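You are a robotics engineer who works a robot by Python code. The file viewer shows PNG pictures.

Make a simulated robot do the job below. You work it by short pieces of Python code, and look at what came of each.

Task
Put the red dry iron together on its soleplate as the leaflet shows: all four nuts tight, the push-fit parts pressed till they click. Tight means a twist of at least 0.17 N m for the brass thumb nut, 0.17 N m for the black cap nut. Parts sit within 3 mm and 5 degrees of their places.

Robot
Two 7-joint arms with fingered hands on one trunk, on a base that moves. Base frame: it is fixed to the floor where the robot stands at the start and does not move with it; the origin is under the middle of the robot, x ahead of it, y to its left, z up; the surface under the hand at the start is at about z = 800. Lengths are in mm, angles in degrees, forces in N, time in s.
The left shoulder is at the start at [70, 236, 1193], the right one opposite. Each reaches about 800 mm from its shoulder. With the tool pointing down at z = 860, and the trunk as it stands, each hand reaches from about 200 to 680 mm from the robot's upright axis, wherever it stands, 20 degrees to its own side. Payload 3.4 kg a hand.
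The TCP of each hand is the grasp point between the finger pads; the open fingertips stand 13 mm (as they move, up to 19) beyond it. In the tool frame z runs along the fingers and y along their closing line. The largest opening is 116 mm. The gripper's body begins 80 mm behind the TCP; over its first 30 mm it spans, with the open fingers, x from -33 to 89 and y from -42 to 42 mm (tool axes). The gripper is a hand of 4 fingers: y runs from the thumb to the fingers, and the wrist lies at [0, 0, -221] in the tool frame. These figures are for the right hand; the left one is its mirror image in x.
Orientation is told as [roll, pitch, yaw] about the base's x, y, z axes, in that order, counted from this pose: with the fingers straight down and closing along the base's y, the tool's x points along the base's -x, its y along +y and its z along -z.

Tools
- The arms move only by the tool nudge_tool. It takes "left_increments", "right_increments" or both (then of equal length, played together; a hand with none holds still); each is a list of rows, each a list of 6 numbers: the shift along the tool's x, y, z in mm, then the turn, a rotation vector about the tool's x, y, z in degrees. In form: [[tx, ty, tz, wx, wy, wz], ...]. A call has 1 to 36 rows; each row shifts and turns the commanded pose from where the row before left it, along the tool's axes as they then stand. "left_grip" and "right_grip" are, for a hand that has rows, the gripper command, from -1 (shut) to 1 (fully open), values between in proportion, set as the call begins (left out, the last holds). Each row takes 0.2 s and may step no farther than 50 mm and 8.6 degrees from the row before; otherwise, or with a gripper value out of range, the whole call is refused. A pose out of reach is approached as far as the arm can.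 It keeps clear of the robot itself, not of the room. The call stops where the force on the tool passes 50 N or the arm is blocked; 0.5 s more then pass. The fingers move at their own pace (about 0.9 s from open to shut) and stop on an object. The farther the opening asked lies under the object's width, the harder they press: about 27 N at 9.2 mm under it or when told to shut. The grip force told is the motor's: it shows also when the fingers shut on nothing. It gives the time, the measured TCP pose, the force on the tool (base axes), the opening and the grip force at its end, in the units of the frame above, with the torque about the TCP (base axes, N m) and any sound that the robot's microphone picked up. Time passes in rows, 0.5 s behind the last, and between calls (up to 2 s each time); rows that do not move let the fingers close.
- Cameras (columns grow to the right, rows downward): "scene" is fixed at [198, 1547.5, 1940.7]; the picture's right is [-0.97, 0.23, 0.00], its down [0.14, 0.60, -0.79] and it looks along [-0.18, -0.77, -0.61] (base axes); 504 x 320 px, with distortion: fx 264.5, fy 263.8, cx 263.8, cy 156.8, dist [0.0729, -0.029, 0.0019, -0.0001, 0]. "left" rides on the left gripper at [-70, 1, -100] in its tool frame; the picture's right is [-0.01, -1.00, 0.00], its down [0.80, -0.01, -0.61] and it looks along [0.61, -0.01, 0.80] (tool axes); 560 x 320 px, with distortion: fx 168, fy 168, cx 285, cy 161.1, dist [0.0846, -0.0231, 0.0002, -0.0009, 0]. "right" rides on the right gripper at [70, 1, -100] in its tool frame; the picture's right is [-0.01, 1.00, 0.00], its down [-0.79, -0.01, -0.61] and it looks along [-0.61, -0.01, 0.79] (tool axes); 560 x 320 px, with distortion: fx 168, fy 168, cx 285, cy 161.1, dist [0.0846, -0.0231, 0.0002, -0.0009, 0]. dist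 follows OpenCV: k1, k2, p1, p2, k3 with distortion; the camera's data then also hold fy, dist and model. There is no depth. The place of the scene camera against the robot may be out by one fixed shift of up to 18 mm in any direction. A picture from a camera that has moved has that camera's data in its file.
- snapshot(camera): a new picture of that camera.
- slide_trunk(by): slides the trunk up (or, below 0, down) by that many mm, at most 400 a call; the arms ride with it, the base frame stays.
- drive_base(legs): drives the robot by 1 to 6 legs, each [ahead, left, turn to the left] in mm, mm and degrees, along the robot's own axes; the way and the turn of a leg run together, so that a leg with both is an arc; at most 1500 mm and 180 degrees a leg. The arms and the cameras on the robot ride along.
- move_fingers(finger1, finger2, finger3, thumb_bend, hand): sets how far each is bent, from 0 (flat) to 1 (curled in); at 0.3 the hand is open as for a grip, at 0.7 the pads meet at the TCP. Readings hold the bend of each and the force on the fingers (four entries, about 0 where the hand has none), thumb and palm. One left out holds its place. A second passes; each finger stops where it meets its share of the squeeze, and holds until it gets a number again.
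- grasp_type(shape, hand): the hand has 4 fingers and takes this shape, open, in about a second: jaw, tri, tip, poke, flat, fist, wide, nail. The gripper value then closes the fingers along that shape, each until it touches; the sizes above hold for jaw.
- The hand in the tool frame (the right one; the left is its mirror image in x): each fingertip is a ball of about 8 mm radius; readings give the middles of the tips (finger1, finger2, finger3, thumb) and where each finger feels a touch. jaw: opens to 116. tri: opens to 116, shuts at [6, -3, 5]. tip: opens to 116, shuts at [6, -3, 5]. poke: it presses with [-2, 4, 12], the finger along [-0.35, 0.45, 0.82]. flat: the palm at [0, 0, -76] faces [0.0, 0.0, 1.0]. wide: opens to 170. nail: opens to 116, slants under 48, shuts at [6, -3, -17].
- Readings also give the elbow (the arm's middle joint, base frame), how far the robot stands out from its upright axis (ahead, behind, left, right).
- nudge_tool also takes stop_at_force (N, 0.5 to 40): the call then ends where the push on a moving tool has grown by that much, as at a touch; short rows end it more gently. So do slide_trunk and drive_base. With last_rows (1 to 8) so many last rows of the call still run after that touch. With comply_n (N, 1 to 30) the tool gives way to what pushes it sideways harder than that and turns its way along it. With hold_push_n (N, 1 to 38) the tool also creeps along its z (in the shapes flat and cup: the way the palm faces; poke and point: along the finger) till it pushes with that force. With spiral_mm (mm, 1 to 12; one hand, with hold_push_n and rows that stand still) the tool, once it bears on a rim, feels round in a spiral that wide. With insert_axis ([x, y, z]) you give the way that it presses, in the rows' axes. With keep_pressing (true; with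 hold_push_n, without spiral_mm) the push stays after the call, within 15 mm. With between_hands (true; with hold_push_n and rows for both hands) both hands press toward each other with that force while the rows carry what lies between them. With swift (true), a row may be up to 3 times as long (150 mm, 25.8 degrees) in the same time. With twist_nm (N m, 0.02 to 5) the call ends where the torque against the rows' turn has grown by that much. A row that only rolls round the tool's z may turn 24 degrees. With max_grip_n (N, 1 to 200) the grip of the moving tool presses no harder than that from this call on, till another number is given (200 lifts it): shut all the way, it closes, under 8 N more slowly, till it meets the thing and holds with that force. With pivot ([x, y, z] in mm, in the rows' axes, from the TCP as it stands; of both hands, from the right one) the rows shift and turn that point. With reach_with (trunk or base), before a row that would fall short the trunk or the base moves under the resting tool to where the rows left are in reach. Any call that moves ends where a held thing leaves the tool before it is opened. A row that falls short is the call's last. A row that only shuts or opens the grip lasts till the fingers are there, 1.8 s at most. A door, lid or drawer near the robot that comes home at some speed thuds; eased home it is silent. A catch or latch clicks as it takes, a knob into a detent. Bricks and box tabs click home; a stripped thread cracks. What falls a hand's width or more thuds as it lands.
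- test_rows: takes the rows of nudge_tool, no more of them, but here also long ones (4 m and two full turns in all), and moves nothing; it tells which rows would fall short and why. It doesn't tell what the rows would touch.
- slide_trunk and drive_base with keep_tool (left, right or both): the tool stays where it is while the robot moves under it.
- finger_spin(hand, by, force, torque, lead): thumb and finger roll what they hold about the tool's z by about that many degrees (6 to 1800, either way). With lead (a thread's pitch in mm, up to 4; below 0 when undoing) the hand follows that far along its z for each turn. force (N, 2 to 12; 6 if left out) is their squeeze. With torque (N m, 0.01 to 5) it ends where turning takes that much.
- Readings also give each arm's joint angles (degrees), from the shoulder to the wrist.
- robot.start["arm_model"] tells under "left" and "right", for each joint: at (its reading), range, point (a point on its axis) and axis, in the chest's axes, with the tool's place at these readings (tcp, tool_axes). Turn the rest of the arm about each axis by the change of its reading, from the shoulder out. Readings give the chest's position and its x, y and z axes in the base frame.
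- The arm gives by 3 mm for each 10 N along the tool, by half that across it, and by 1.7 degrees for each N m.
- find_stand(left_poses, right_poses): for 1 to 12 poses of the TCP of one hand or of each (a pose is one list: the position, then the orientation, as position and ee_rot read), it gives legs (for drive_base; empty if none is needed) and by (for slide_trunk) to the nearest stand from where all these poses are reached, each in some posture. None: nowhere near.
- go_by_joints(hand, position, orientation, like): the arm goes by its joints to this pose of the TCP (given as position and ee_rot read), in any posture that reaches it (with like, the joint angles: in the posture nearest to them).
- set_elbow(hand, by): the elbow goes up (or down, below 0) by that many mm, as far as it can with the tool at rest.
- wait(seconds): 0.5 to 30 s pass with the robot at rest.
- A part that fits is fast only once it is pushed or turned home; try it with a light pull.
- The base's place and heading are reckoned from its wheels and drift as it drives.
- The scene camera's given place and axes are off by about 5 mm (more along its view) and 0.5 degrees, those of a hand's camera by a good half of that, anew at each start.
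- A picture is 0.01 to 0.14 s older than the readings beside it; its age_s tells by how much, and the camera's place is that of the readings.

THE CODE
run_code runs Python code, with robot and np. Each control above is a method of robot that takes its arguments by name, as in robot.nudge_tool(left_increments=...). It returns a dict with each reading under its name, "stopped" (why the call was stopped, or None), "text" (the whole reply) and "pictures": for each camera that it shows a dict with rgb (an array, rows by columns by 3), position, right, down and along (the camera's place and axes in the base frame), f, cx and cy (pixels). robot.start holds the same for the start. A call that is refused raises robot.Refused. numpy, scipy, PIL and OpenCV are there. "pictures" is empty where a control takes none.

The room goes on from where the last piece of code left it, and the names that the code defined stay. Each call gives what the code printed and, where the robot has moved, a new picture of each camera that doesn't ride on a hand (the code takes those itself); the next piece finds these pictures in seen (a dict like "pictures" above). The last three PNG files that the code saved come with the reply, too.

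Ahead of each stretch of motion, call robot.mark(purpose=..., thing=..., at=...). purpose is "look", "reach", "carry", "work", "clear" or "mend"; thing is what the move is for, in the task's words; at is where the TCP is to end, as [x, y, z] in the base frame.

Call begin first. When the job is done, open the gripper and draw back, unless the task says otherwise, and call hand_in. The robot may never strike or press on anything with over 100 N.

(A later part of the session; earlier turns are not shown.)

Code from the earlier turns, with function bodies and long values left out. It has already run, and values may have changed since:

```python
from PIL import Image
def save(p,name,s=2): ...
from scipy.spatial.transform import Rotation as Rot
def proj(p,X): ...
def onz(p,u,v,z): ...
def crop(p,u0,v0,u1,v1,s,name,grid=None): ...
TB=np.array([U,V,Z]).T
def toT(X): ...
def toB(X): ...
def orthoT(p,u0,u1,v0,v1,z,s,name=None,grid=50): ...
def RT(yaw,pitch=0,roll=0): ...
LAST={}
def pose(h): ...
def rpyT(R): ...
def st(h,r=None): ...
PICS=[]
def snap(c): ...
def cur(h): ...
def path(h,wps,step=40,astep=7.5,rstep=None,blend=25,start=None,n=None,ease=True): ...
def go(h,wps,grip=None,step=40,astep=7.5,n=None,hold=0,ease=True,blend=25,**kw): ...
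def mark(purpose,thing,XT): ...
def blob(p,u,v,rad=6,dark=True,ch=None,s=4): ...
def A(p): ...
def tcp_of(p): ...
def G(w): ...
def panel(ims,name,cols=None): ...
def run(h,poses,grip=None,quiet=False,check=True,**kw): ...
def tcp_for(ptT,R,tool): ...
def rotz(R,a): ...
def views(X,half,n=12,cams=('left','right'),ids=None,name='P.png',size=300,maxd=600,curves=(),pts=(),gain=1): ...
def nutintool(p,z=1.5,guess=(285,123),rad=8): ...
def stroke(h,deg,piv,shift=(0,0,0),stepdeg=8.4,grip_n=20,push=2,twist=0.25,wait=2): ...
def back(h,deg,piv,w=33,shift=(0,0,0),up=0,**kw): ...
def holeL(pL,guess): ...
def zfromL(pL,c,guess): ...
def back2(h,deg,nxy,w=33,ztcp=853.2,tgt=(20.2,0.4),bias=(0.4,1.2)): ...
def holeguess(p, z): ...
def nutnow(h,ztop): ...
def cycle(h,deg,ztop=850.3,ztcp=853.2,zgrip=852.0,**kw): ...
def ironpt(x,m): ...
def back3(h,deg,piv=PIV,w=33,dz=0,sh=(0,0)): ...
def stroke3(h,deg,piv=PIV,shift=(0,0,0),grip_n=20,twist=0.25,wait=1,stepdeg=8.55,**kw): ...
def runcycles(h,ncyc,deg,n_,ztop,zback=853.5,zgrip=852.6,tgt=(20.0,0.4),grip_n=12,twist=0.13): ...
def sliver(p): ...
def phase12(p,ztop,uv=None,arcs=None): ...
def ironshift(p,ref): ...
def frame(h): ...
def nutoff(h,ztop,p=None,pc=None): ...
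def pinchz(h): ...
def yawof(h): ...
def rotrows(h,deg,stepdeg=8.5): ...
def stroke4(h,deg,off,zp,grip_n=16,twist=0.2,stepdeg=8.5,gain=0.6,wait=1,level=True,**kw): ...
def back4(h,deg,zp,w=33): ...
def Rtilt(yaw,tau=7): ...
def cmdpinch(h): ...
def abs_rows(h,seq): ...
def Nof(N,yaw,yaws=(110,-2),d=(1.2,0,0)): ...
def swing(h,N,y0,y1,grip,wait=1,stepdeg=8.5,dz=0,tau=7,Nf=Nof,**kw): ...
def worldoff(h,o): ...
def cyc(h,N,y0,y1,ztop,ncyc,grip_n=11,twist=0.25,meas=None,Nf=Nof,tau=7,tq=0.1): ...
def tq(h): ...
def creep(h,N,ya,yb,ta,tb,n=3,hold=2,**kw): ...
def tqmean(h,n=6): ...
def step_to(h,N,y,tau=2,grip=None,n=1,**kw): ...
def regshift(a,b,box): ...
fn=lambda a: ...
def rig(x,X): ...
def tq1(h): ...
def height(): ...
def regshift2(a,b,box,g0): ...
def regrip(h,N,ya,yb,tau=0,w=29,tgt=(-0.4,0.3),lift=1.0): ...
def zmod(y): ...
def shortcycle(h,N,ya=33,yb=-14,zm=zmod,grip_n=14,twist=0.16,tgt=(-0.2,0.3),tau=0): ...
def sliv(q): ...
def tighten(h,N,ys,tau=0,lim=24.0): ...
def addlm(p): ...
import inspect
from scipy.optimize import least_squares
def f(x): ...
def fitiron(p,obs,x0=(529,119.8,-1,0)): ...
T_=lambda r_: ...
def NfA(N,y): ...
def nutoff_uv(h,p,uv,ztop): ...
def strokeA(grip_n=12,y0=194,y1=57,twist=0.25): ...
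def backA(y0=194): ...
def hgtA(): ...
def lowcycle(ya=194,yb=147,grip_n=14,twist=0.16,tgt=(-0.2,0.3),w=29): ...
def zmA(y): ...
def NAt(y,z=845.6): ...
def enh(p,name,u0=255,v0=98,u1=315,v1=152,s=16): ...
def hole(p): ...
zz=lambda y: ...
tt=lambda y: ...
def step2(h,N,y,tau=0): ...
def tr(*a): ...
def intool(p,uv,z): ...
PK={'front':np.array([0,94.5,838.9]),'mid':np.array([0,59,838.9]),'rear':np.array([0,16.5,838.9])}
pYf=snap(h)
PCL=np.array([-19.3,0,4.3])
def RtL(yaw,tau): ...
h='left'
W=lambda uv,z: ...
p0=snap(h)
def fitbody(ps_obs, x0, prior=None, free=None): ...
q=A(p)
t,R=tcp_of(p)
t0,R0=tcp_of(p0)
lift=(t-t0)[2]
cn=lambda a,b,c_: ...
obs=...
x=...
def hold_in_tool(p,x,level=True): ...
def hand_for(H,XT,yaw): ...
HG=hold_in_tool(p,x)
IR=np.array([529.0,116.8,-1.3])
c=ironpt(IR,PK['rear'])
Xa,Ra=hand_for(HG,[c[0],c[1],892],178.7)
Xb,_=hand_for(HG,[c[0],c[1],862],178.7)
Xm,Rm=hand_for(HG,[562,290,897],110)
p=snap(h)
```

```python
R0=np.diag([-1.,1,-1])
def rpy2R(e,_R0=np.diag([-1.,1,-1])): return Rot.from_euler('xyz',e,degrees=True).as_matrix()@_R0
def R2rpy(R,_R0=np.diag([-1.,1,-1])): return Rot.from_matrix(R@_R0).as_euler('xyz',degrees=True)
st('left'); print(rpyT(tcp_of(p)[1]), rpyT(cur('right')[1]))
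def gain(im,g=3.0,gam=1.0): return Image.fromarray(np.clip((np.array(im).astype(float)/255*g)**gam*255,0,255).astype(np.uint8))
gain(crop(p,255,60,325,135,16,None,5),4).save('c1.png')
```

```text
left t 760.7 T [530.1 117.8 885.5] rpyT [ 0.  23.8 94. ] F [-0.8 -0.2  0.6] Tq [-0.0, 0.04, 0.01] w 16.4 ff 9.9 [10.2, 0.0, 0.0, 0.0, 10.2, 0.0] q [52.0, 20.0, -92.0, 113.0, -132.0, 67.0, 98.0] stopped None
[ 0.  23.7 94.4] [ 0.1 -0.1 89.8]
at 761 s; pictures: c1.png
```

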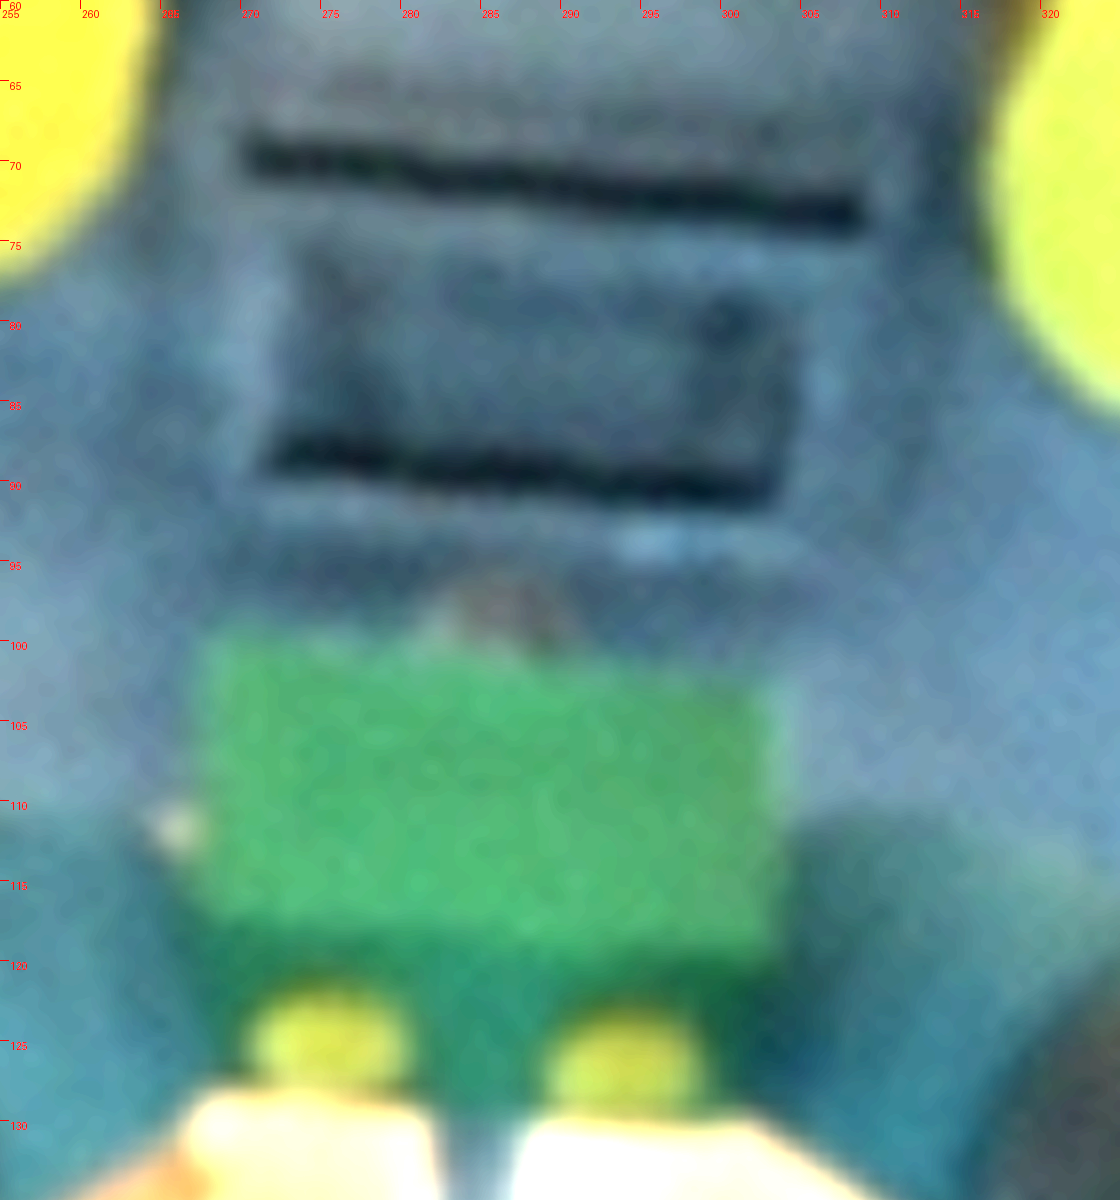

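```python
q=A(p); t,R=tcp_of(p); W=lambda uv,z: toT(onz(q,*uv,z))
a,b=W((269.8,71.2),838.9),W((309.4,74.8),838.9); c_,d_=W((271,89.6),838.9),W((303.5,92.2),838.9); print(a,b,c_,d_, np.degrees(np.arctan2(*(b-a)[[1,0]])),np.degrees(np.arctan2(*(d_-c_)[[1,0]])))
print('nuts',W(blob(p,244,58,7),849),W(blob(p,337.5,69.5,7),849))
zb=toT(t+R@HG[0]); print(zb)
obs=[(q,cn(1,-1,1),(266.7,117.0)),(q,cn(-1,-1,1),(303.6,120)),(q,cn(1,-1,0),(268,99.2)),(q,cn(-1,-1,0),(303.3,102.5)),(q,cn(-1,1,1),(300.6,130.8)),(q,cn(1,1,1),(267.3,128.0))]
x=fitbody(obs,np.r_[zb,0,0,179,23.8,12,15.3],prior=[(2,zb[2],0.5),(3,0,2),(4,0,2),(6,23.8,0.2),(7,11.9,0.2),(8,15.3,0.3)])
```

```text
[517.5 143.5 838.9] [546.3 143.3 838.9] [518.4 128.4 838.9] [544.7 128.4 838.9] -0.34990104981803327 -0.16139253564580858
nuts [501.7 155.8 849. ] [561.1 155.2 849. ]
[529.8 133.7 863.4]
fit [529.4 134.4 863.2  -2.1   0.8 179.7  23.8  11.8  15.1] res [ 0.  -0.1  0.1 -0.2  0.3  0.  -0.  -0.2 -0.   0.2 -0.4  0.4 -0.2 -0.4  0.2 -0.  -0.3 -0.3]
at 761 s; pictures: none, as the robot has not moved
```

```python
HG=hold_in_tool(p,x)
XT=toT(cur(h)[0]); Rq=rotz(-0.3)@cur(h)[1] if False else cur(h)[1]
r=go(h,[(XT+[2.0,1.0,-7],Rq),(XT+[2.0,1.0,-19],Rq,7)])
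p=snap(h); gain(crop(p,225,50,345,135,12,None,5),3.5).save('c1.png')
```

```text
left t 761.7 T [533.6 116.5 865.6] rpyT [ 0.  23.8 94. ] F [ 0.4  0.5 -1. ] Tq [0.0, 0.02, 0.03] w 16.5 ff 9.7 [10.1, 0.1, 0.0, 0.0, 10.1, 0.1] q [50.0, 19.0, -93.0, 110.0, -134.0, 65.0, 97.0] stopped None
at 762 s; pictures: scene, c1.png
```

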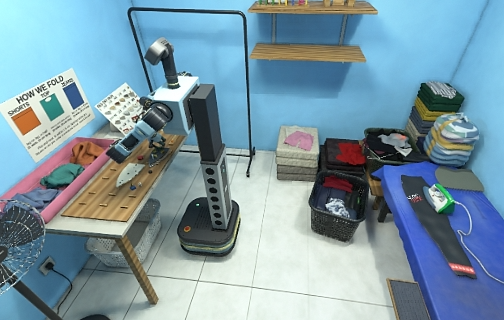

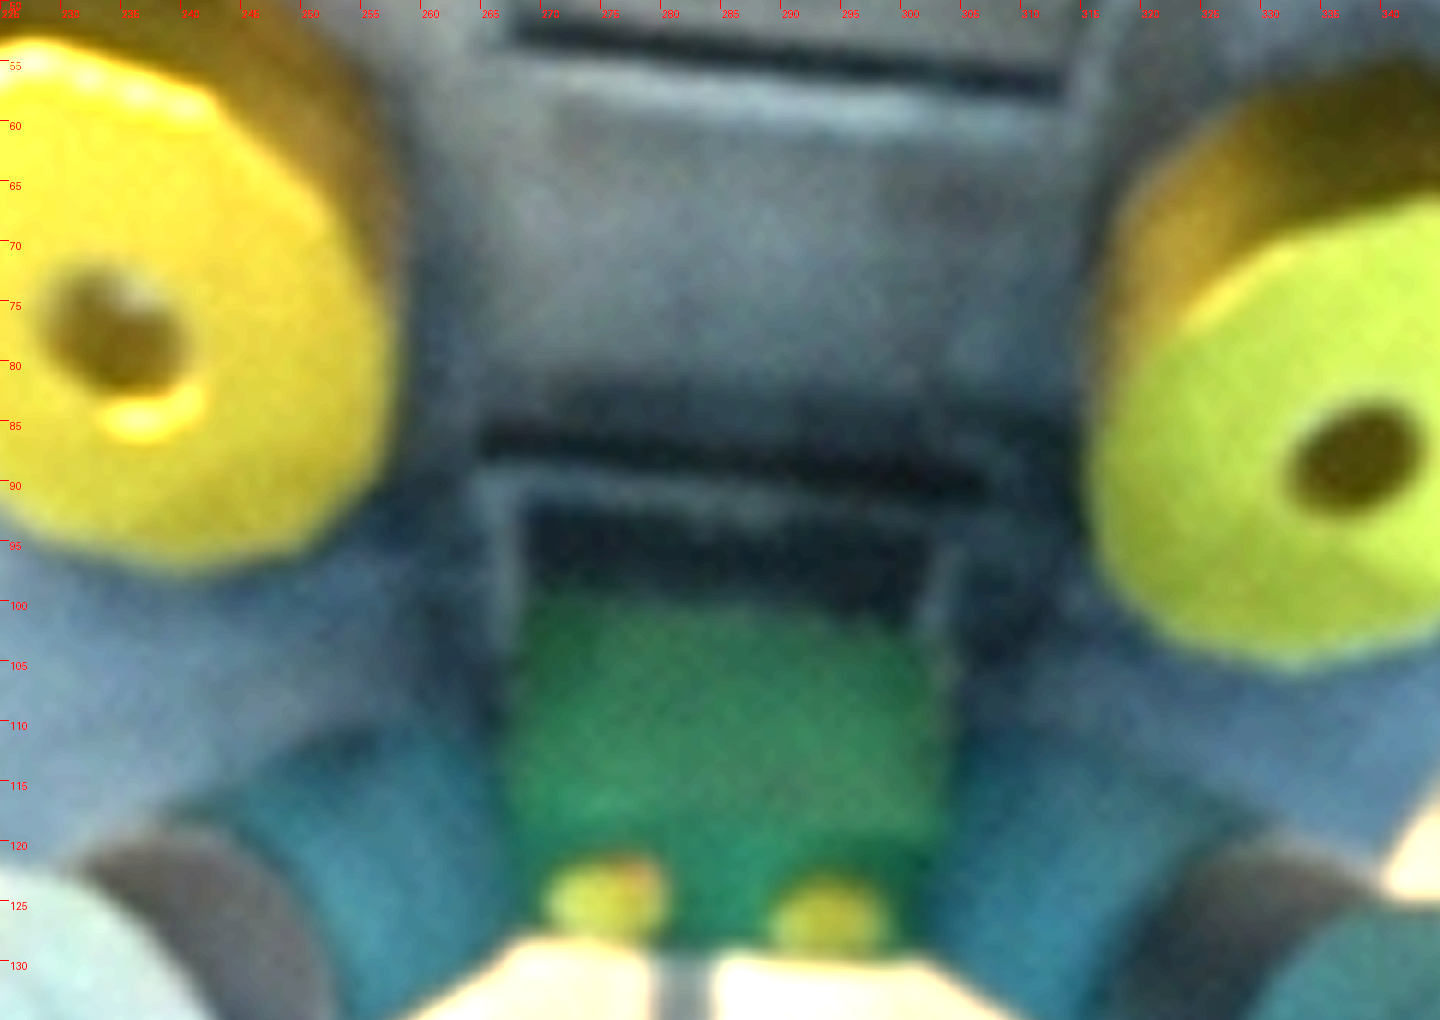

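```python
q=A(p); t,R=tcp_of(p); W=lambda uv,z: toT(onz(q,*uv,z))
for dz in (0,1,2,3):
    a,b=W((234.5,77.3),849+dz),W((338,88.3),849+dz); i1,i2=W((268.3,91.3),838.9+dz),W((303.3,94.0),838.9+dz); o1,o2=W((264.6,88.7),838.9+dz),W((307.5,92),838.9+dz)
    print(dz,'nuts',np.round(np.linalg.norm(a-b),1),(a+b)/2,'inner front',(i1+i2)/2,np.round(np.linalg.norm(i1-i2),1),'outer',(o1+o2)/2,np.round(np.linalg.norm(o1-o2),1))
print('block bottom',toT(t+R@HG[0]), np.degrees(np.arctan2(*(b-a)[[1,0]])), Rot.from_matrix(TB.T@R@HG[1]).as_euler('xyz',degrees=True))
```

```text
0 nuts 59.1 [531.4 156.8 849. ] inner front [531.6 142.3 838.9] 23.7 outer [531.6 144.  838.9] 28.7
1 nuts 58.4 [531.4 157.5 850. ] inner front [531.5 143.1 839.9] 23.5 outer [531.6 144.8 839.9] 28.4
2 nuts 57.7 [531.3 158.3 851. ] inner front [531.4 143.9 840.9] 23.2 outer [531.5 145.7 840.9] 28.1
3 nuts 57.0 [531.2 159.  852. ] inner front [531.4 144.7 841.9] 23.0 outer [531.4 146.5 841.9] 27.8
block bottom [531.7 133.8 843.4] -1.7598070004492743 [  0.    0.1 179.6]
at 762 s; pictures: none, as the robot has not moved
```

```python
XT=toT(cur(h)[0])
r=go(h,[(XT+[-0.1,1.9,-0.5],Rq),(XT+[-0.1,2.0,-2],Rq),(XT+[-0.1,2.0,-9.5],Rq)],n=7,ease=False,stop_at_force=2.5,blend=1)
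p=snap(h); gain(crop(p,225,50,345,135,12,None,5),3.5).save('c1.png'); t,R=tcp_of(p); print(toT(t+R@HG[0]),toT(pose(h)[0]+pose(h)[1]@HG[0]))
```

```text
left t 763.6 T [531.7 119.1 861.6] rpyT [ 0.  23.8 94. ] F [ 0.7 -1.5  0.1] Tq [-0.01, -0.01, -0.01] w 17.6 ff 9.9 [10.5, 0.1, 0.1, 0.0, 10.6, 0.1] q [50.0, 20.0, -93.0, 110.0, -134.0, 64.0, 97.0] stopped stopped in row 7 (left hand): the force on the tool changed by as much as was asked; the commanded pose now lies on the row's line, as far along as the tool got
[530.4 134.8 837.8] [529.5 134.1 837.2]
at 764 s; pictures: scene, c1.png
```

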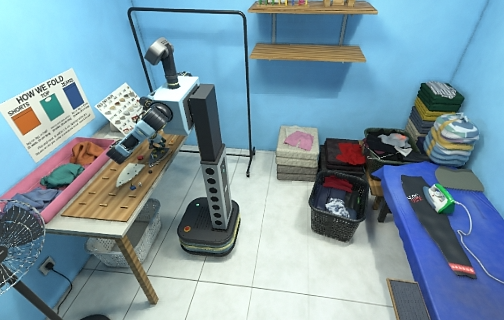

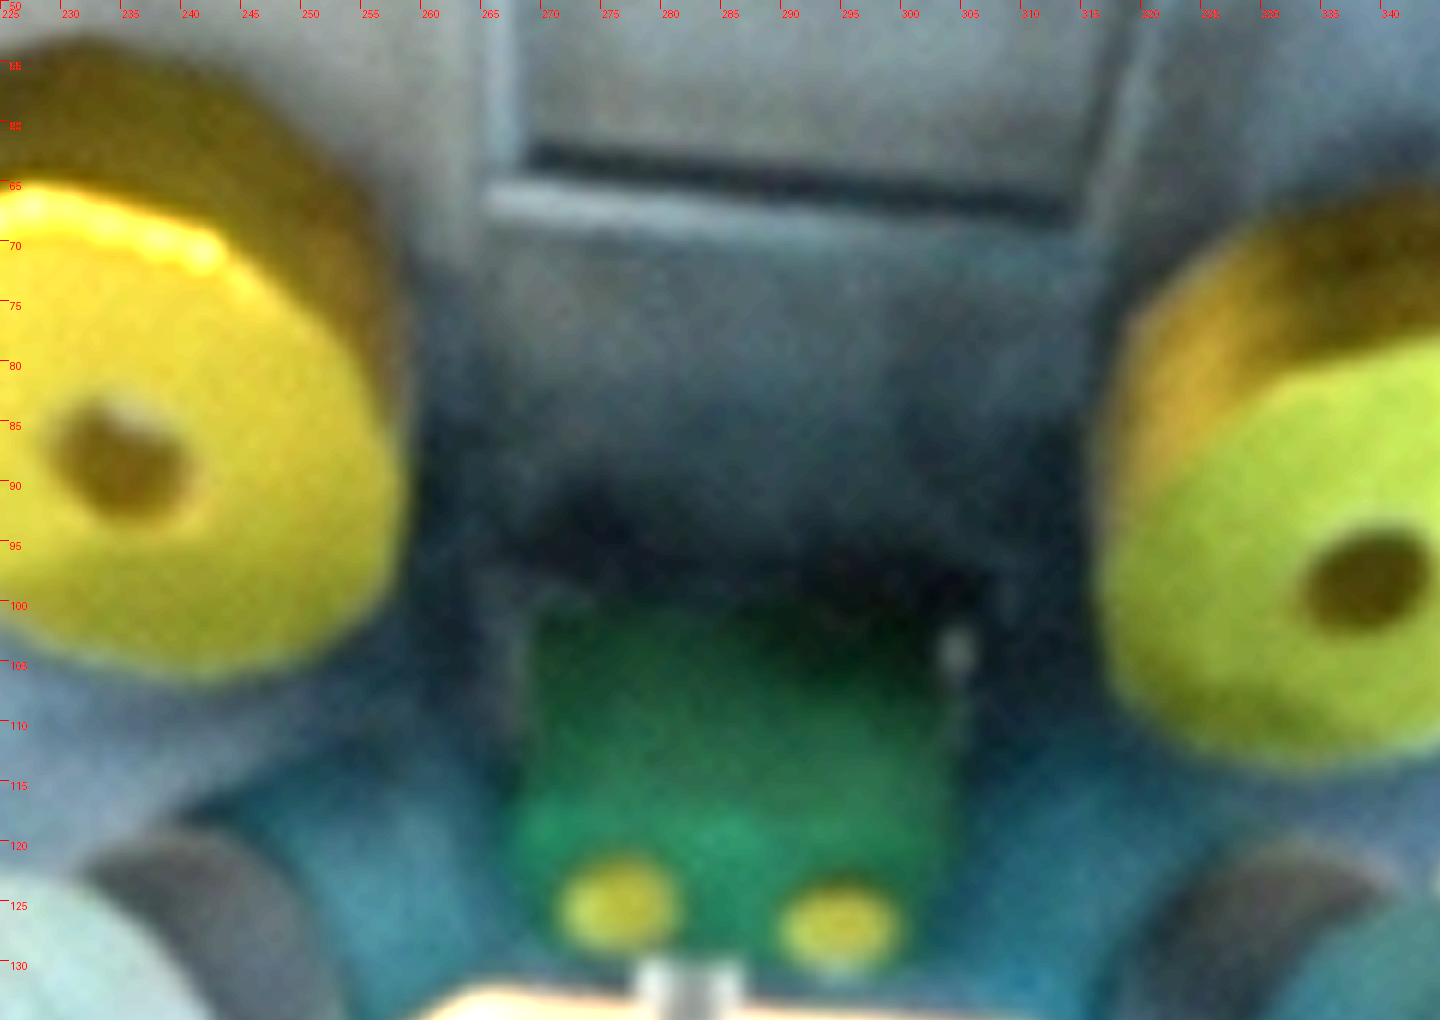

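```python
XT=toT(cur(h)[0])
mark('work','green terminal block',XT+[0,0,-3])
r=go(h,[(XT+[0.2,-0.1,-3.5],Rq)],n=4,ease=False,stop_at_force=5)
p=snap(h); gain(crop(p,225,50,345,135,12,None,5),3.5).save('c1.png'); t,R=tcp_of(p); print(toT(t+R@HG[0]),toT(pose(h)[0]+pose(h)[1]@HG[0]),LAST[h+'_touch'])
```

```text
left t 764.6 T [531.4 120.5 858.5] rpyT [ 0.  23.8 94. ] F [ 0.2 -2.4  1.1] Tq [0.0, 0.0, 0.01] w 17.6 ff 9.7 [10.4, 0.0, 0.0, 0.0, 10.9, 0.0] q [49.0, 20.0, -93.0, 109.0, -134.0, 64.0, 97.0] stopped None
[530.8 134.4 835.3] [529.2 135.5 834.1] [[-18.1, 12.0, 5.5], None, None, [-19.2, -11.9, 3.8]]
at 765 s; pictures: scene, c1.png
```

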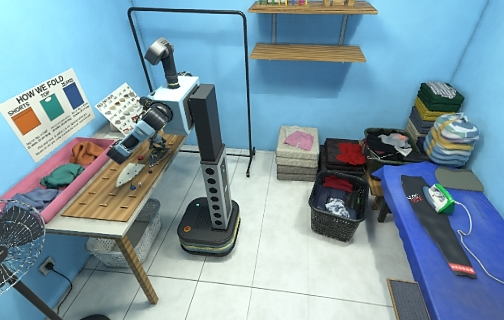

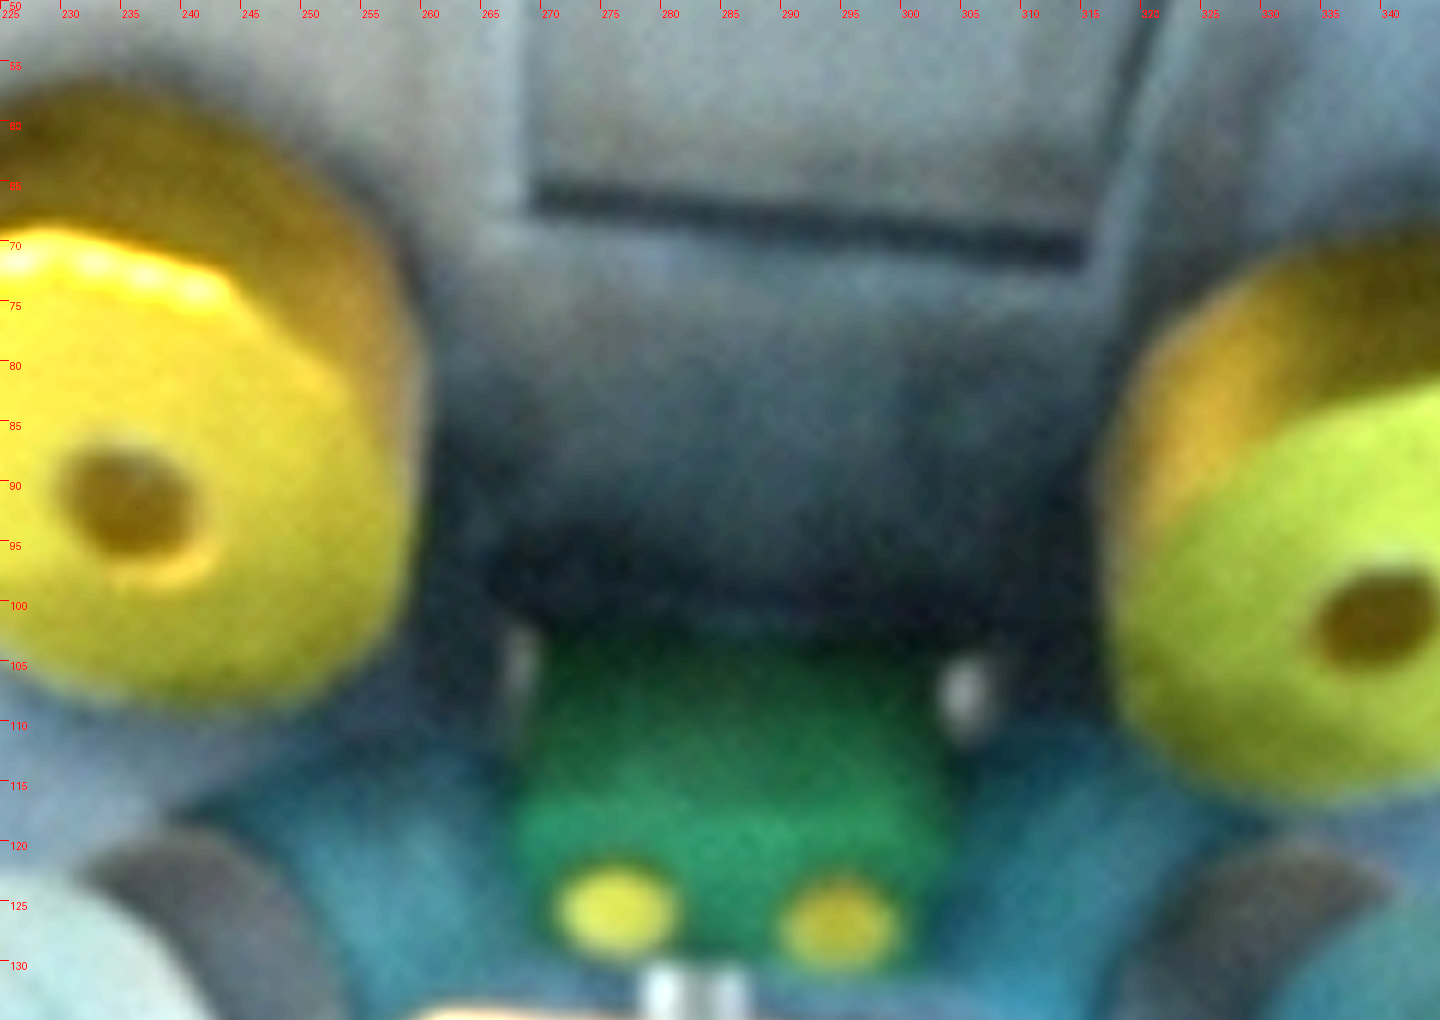

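```python
XT=toT(cur(h)[0])
r=go(h,[(XT+[0,-0.7,-2.2],Rq)],n=4,ease=False,stop_at_force=4)
p=snap(h); gain(crop(p,225,50,345,135,12,None,5),3.5).save('c1.png'); t,R=tcp_of(p); print(toT(t+R@HG[0]),toT(pose(h)[0]+pose(h)[1]@HG[0]),LAST[h+'_touch'])
```

```text
left t 766.1 T [532.3 119.3 857. ] rpyT [ 0.  23.4 94.6] F [-1.3  0.6  6.7] Tq [0.14, 0.09, -0.12] w 14.4 ff 6.6 [0.0, 0.1, 0.0, 0.0, 0.0, 0.1] q [49.0, 19.0, -93.0, 109.0, -134.0, 64.0, 97.0] stopped None
  | heard: snap
[531.5 134.5 832.1] [529.8 134.4 832.7] [[-18.1, 12.0, 5.5], None, None, [-19.2, -11.9, 3.8]]
at 766 s; pictures: scene, c1.png
```

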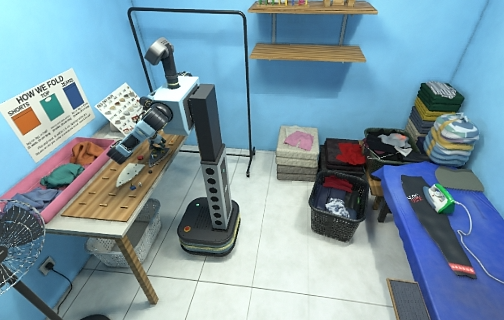

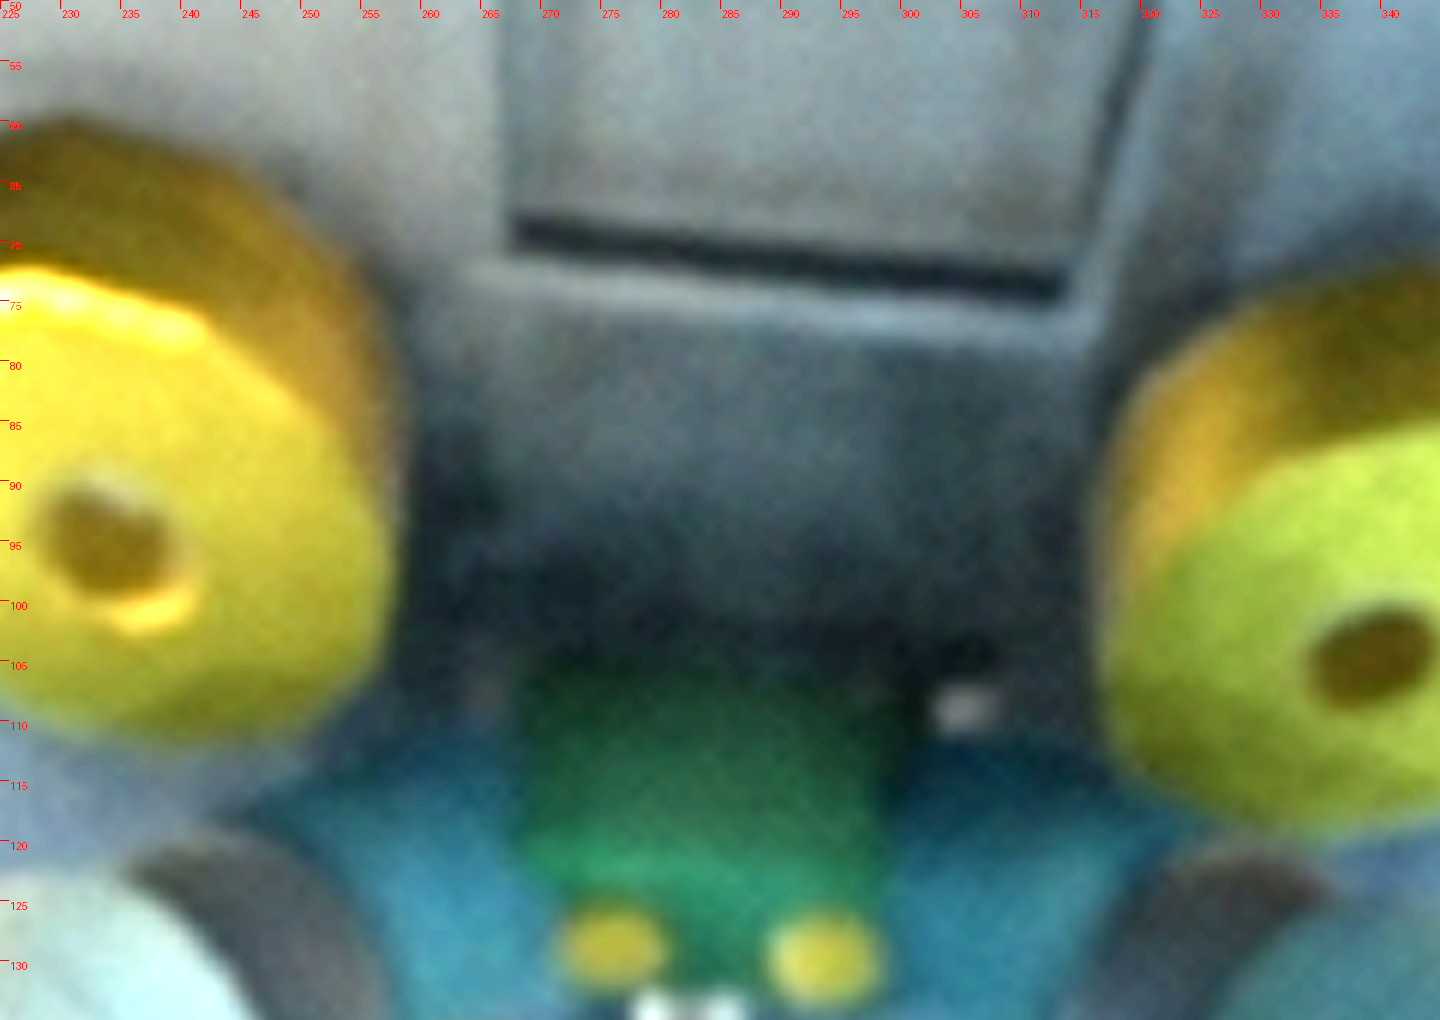

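```python
XT=toT(cur(h)[0])
mark('clear','green terminal block',XT+[0,0,55])
ps=path(h,[(XT+[0,0,6],Rq,5),(XT+[0,0,55],Rq,18)])
r=run(h,[(toB(XT+[0,0,1]),Rq)]*2+ps,grip=G(30))
pG=snap(h); gain(crop(pG,200,0,370,130,8,None,10),2).save('c2.png')
views(np.array([546,491,830]),30,8,name='c1.png',size=400)
```

```text
left t 769.0 T [531.2 119.4 910. ] rpyT [ 0.  23.8 94.7] F [ 0.5 -0.6 -0.9] Tq [0.02, 0.01, 0.03] w 29.3 ff 0.0 [0.1, 0.0, 0.0, 0.0, 0.1, 0.0] q [53.0, 20.0, -89.0, 116.0, -131.0, 71.0, 100.0] stopped None
at 769 s; pictures: scene, c2.png, c1.png
```

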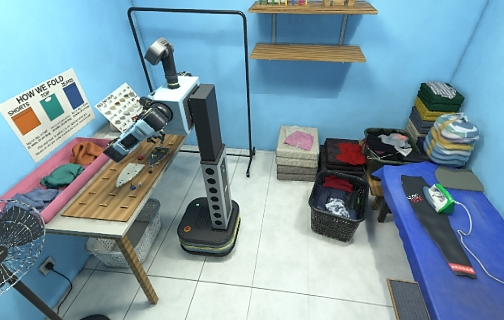

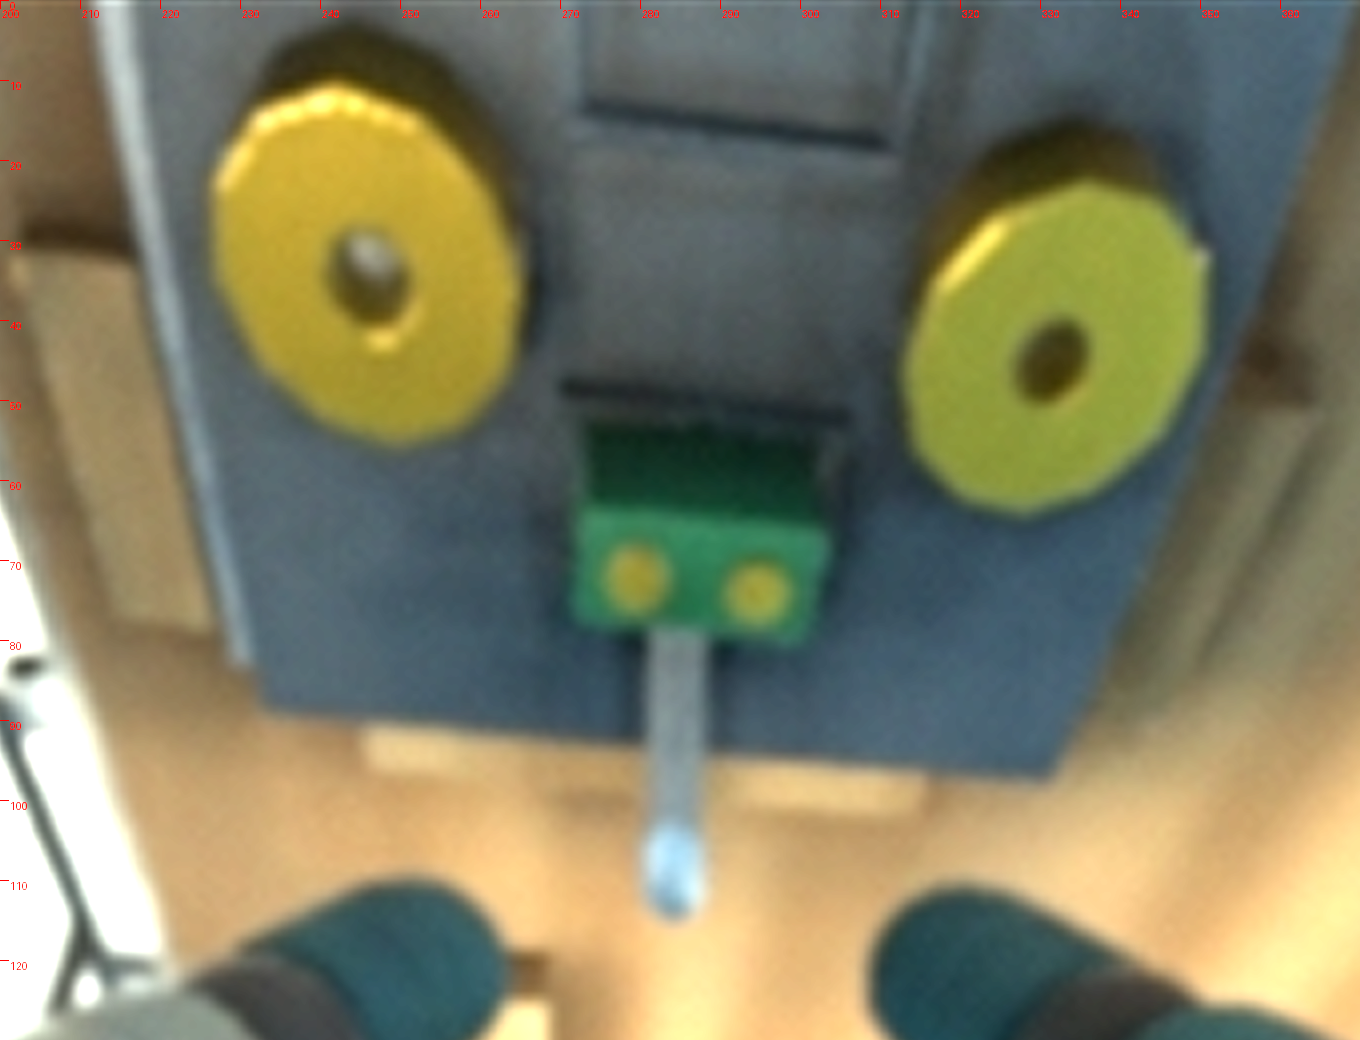

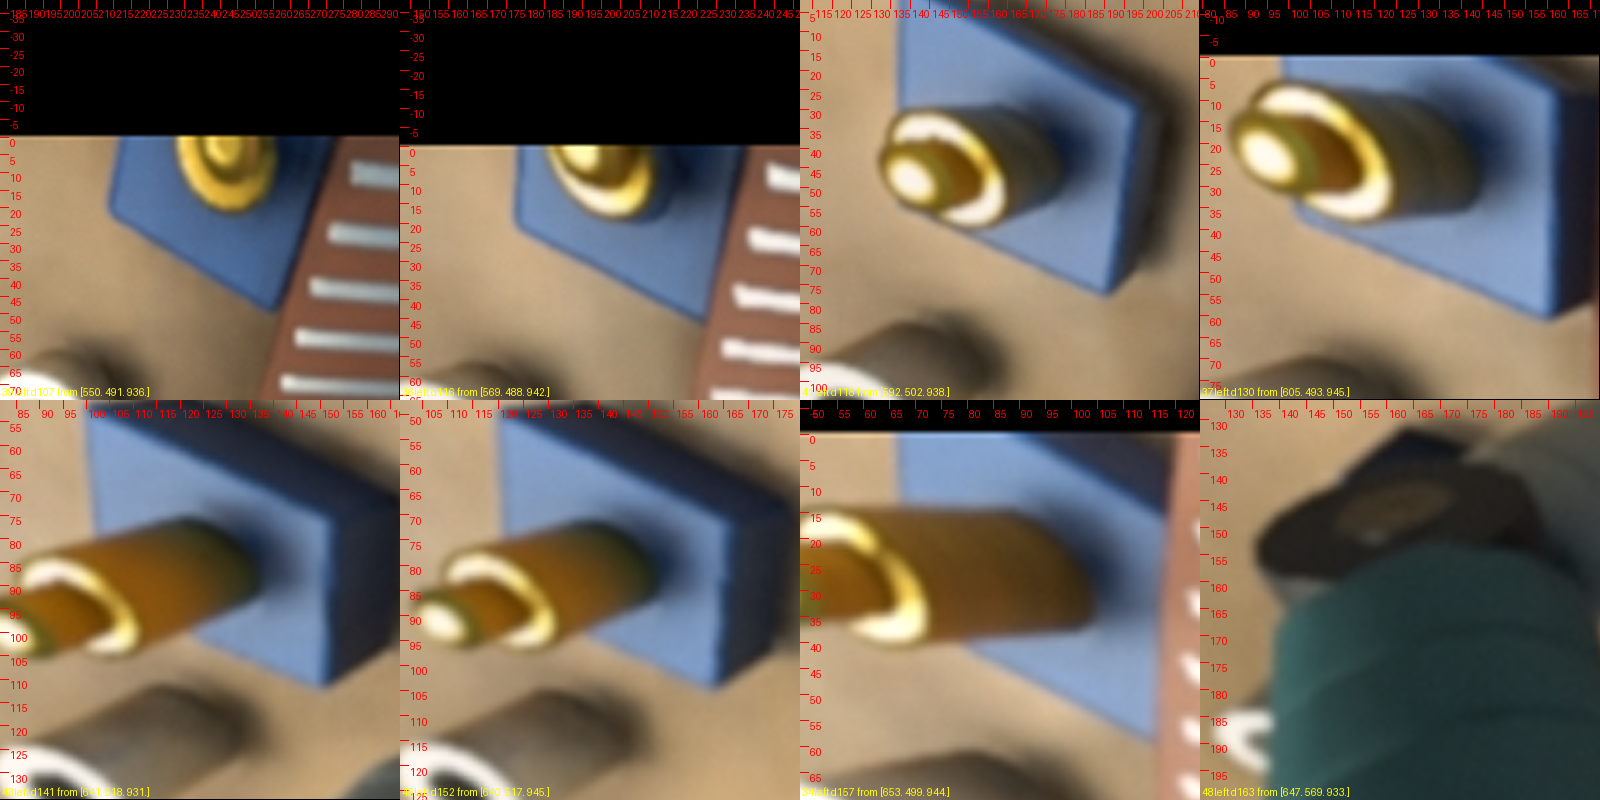

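```python
idg=[x_['id'] for x_ in PICS if x_['cam']=='left' and abs(toT(tcp_of(x_)[0])[2]-865)<4 and abs(toT(tcp_of(x_)[0])[1]-360)<6][0]; print(idg)
orthoT(A(PICS[idg]),480,620,430,570,826,6,'o1.png',10); orthoT(A(pYf),480,620,430,570,826,6,'o2.png',10); orthoT(A(PICS[41]),480,620,430,570,826,6,'c1.png',10)
panel([Image.open(n_) for n_ in ('o1.png','o2.png')],'c2.png',2); import os; os.remove('o1.png'); os.remove('o2.png')
```

```text
394
at 769 s; pictures: c1.png, c2.png
```

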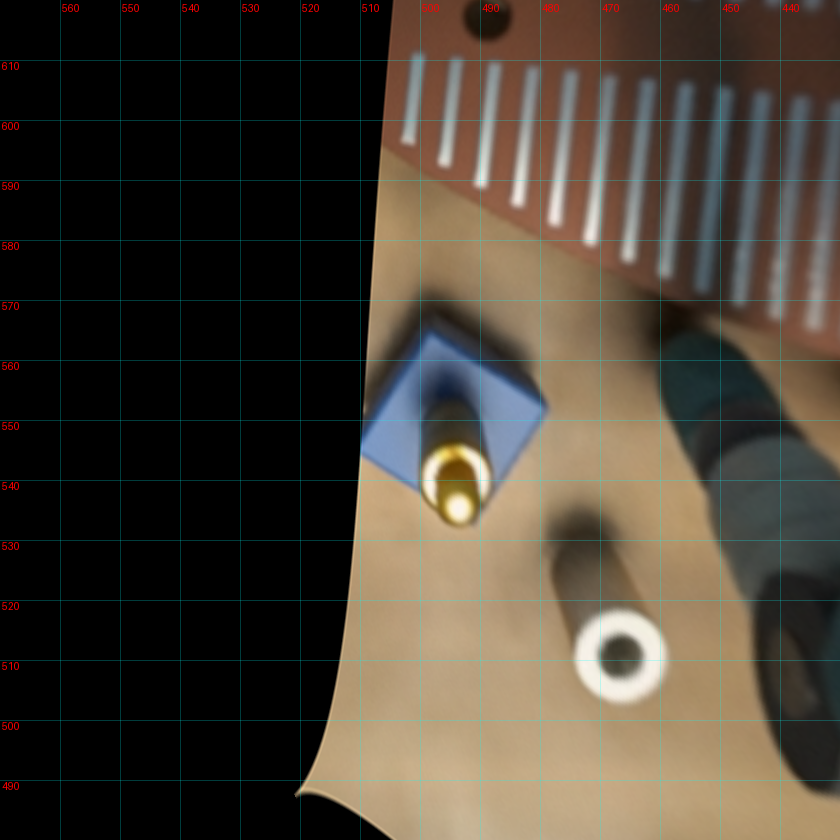

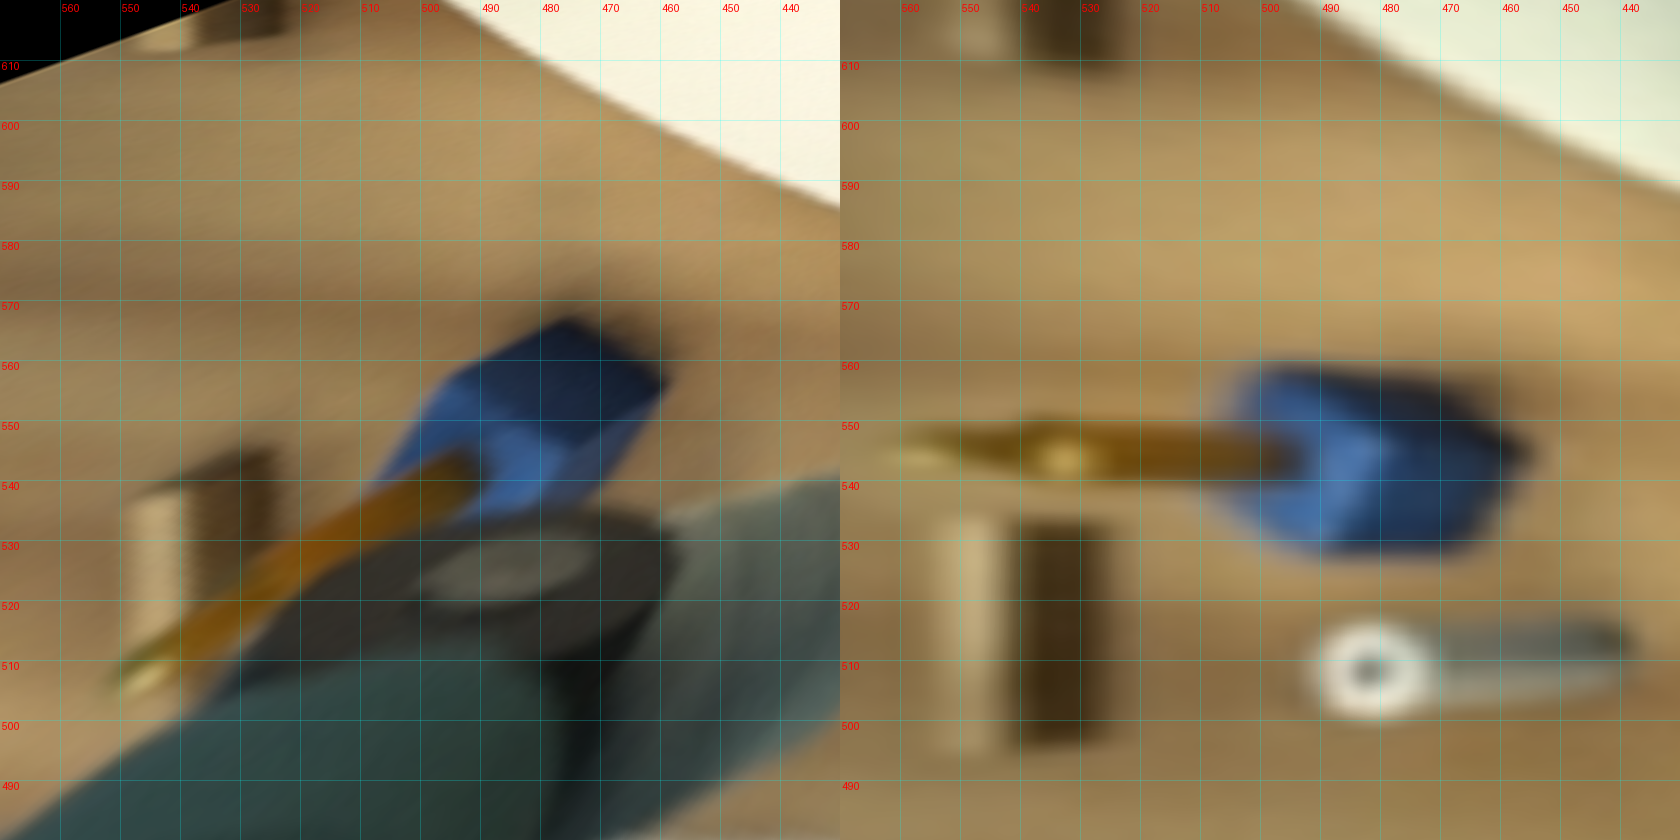

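```python
Rt=RT(90); Xt=tcp_for([542,490,878],Rt,PCL)
mark('reach','blue thermostat',Xt-[0,0,35])
r=go(h,[(np.array([548,200,915.]),RtL(93,17)),(np.array([552,400,905.]),RtL(90,2)),(Xt,Rt)],grip=G(24))
p=snap(h); pT=p; save(p,'pL.png',3); crop(p,245,60,325,140,14,'c1.png',5)
```

```text
left t 772.4 T [540.4 470.3 884.4] rpyT [ 0.2  0.  90. ] F [ 0.1 -0.1 -0.2] Tq [0.01, 0.01, 0.02] w 25.0 ff 0.1 [0.0, 0.0, 0.0, 0.0, 0.0, 0.1] q [56.0, 77.0, -91.0, 133.0, -120.0, 71.0, 62.0] stopped None
at 772 s; pictures: scene, pL.png, c1.png
```

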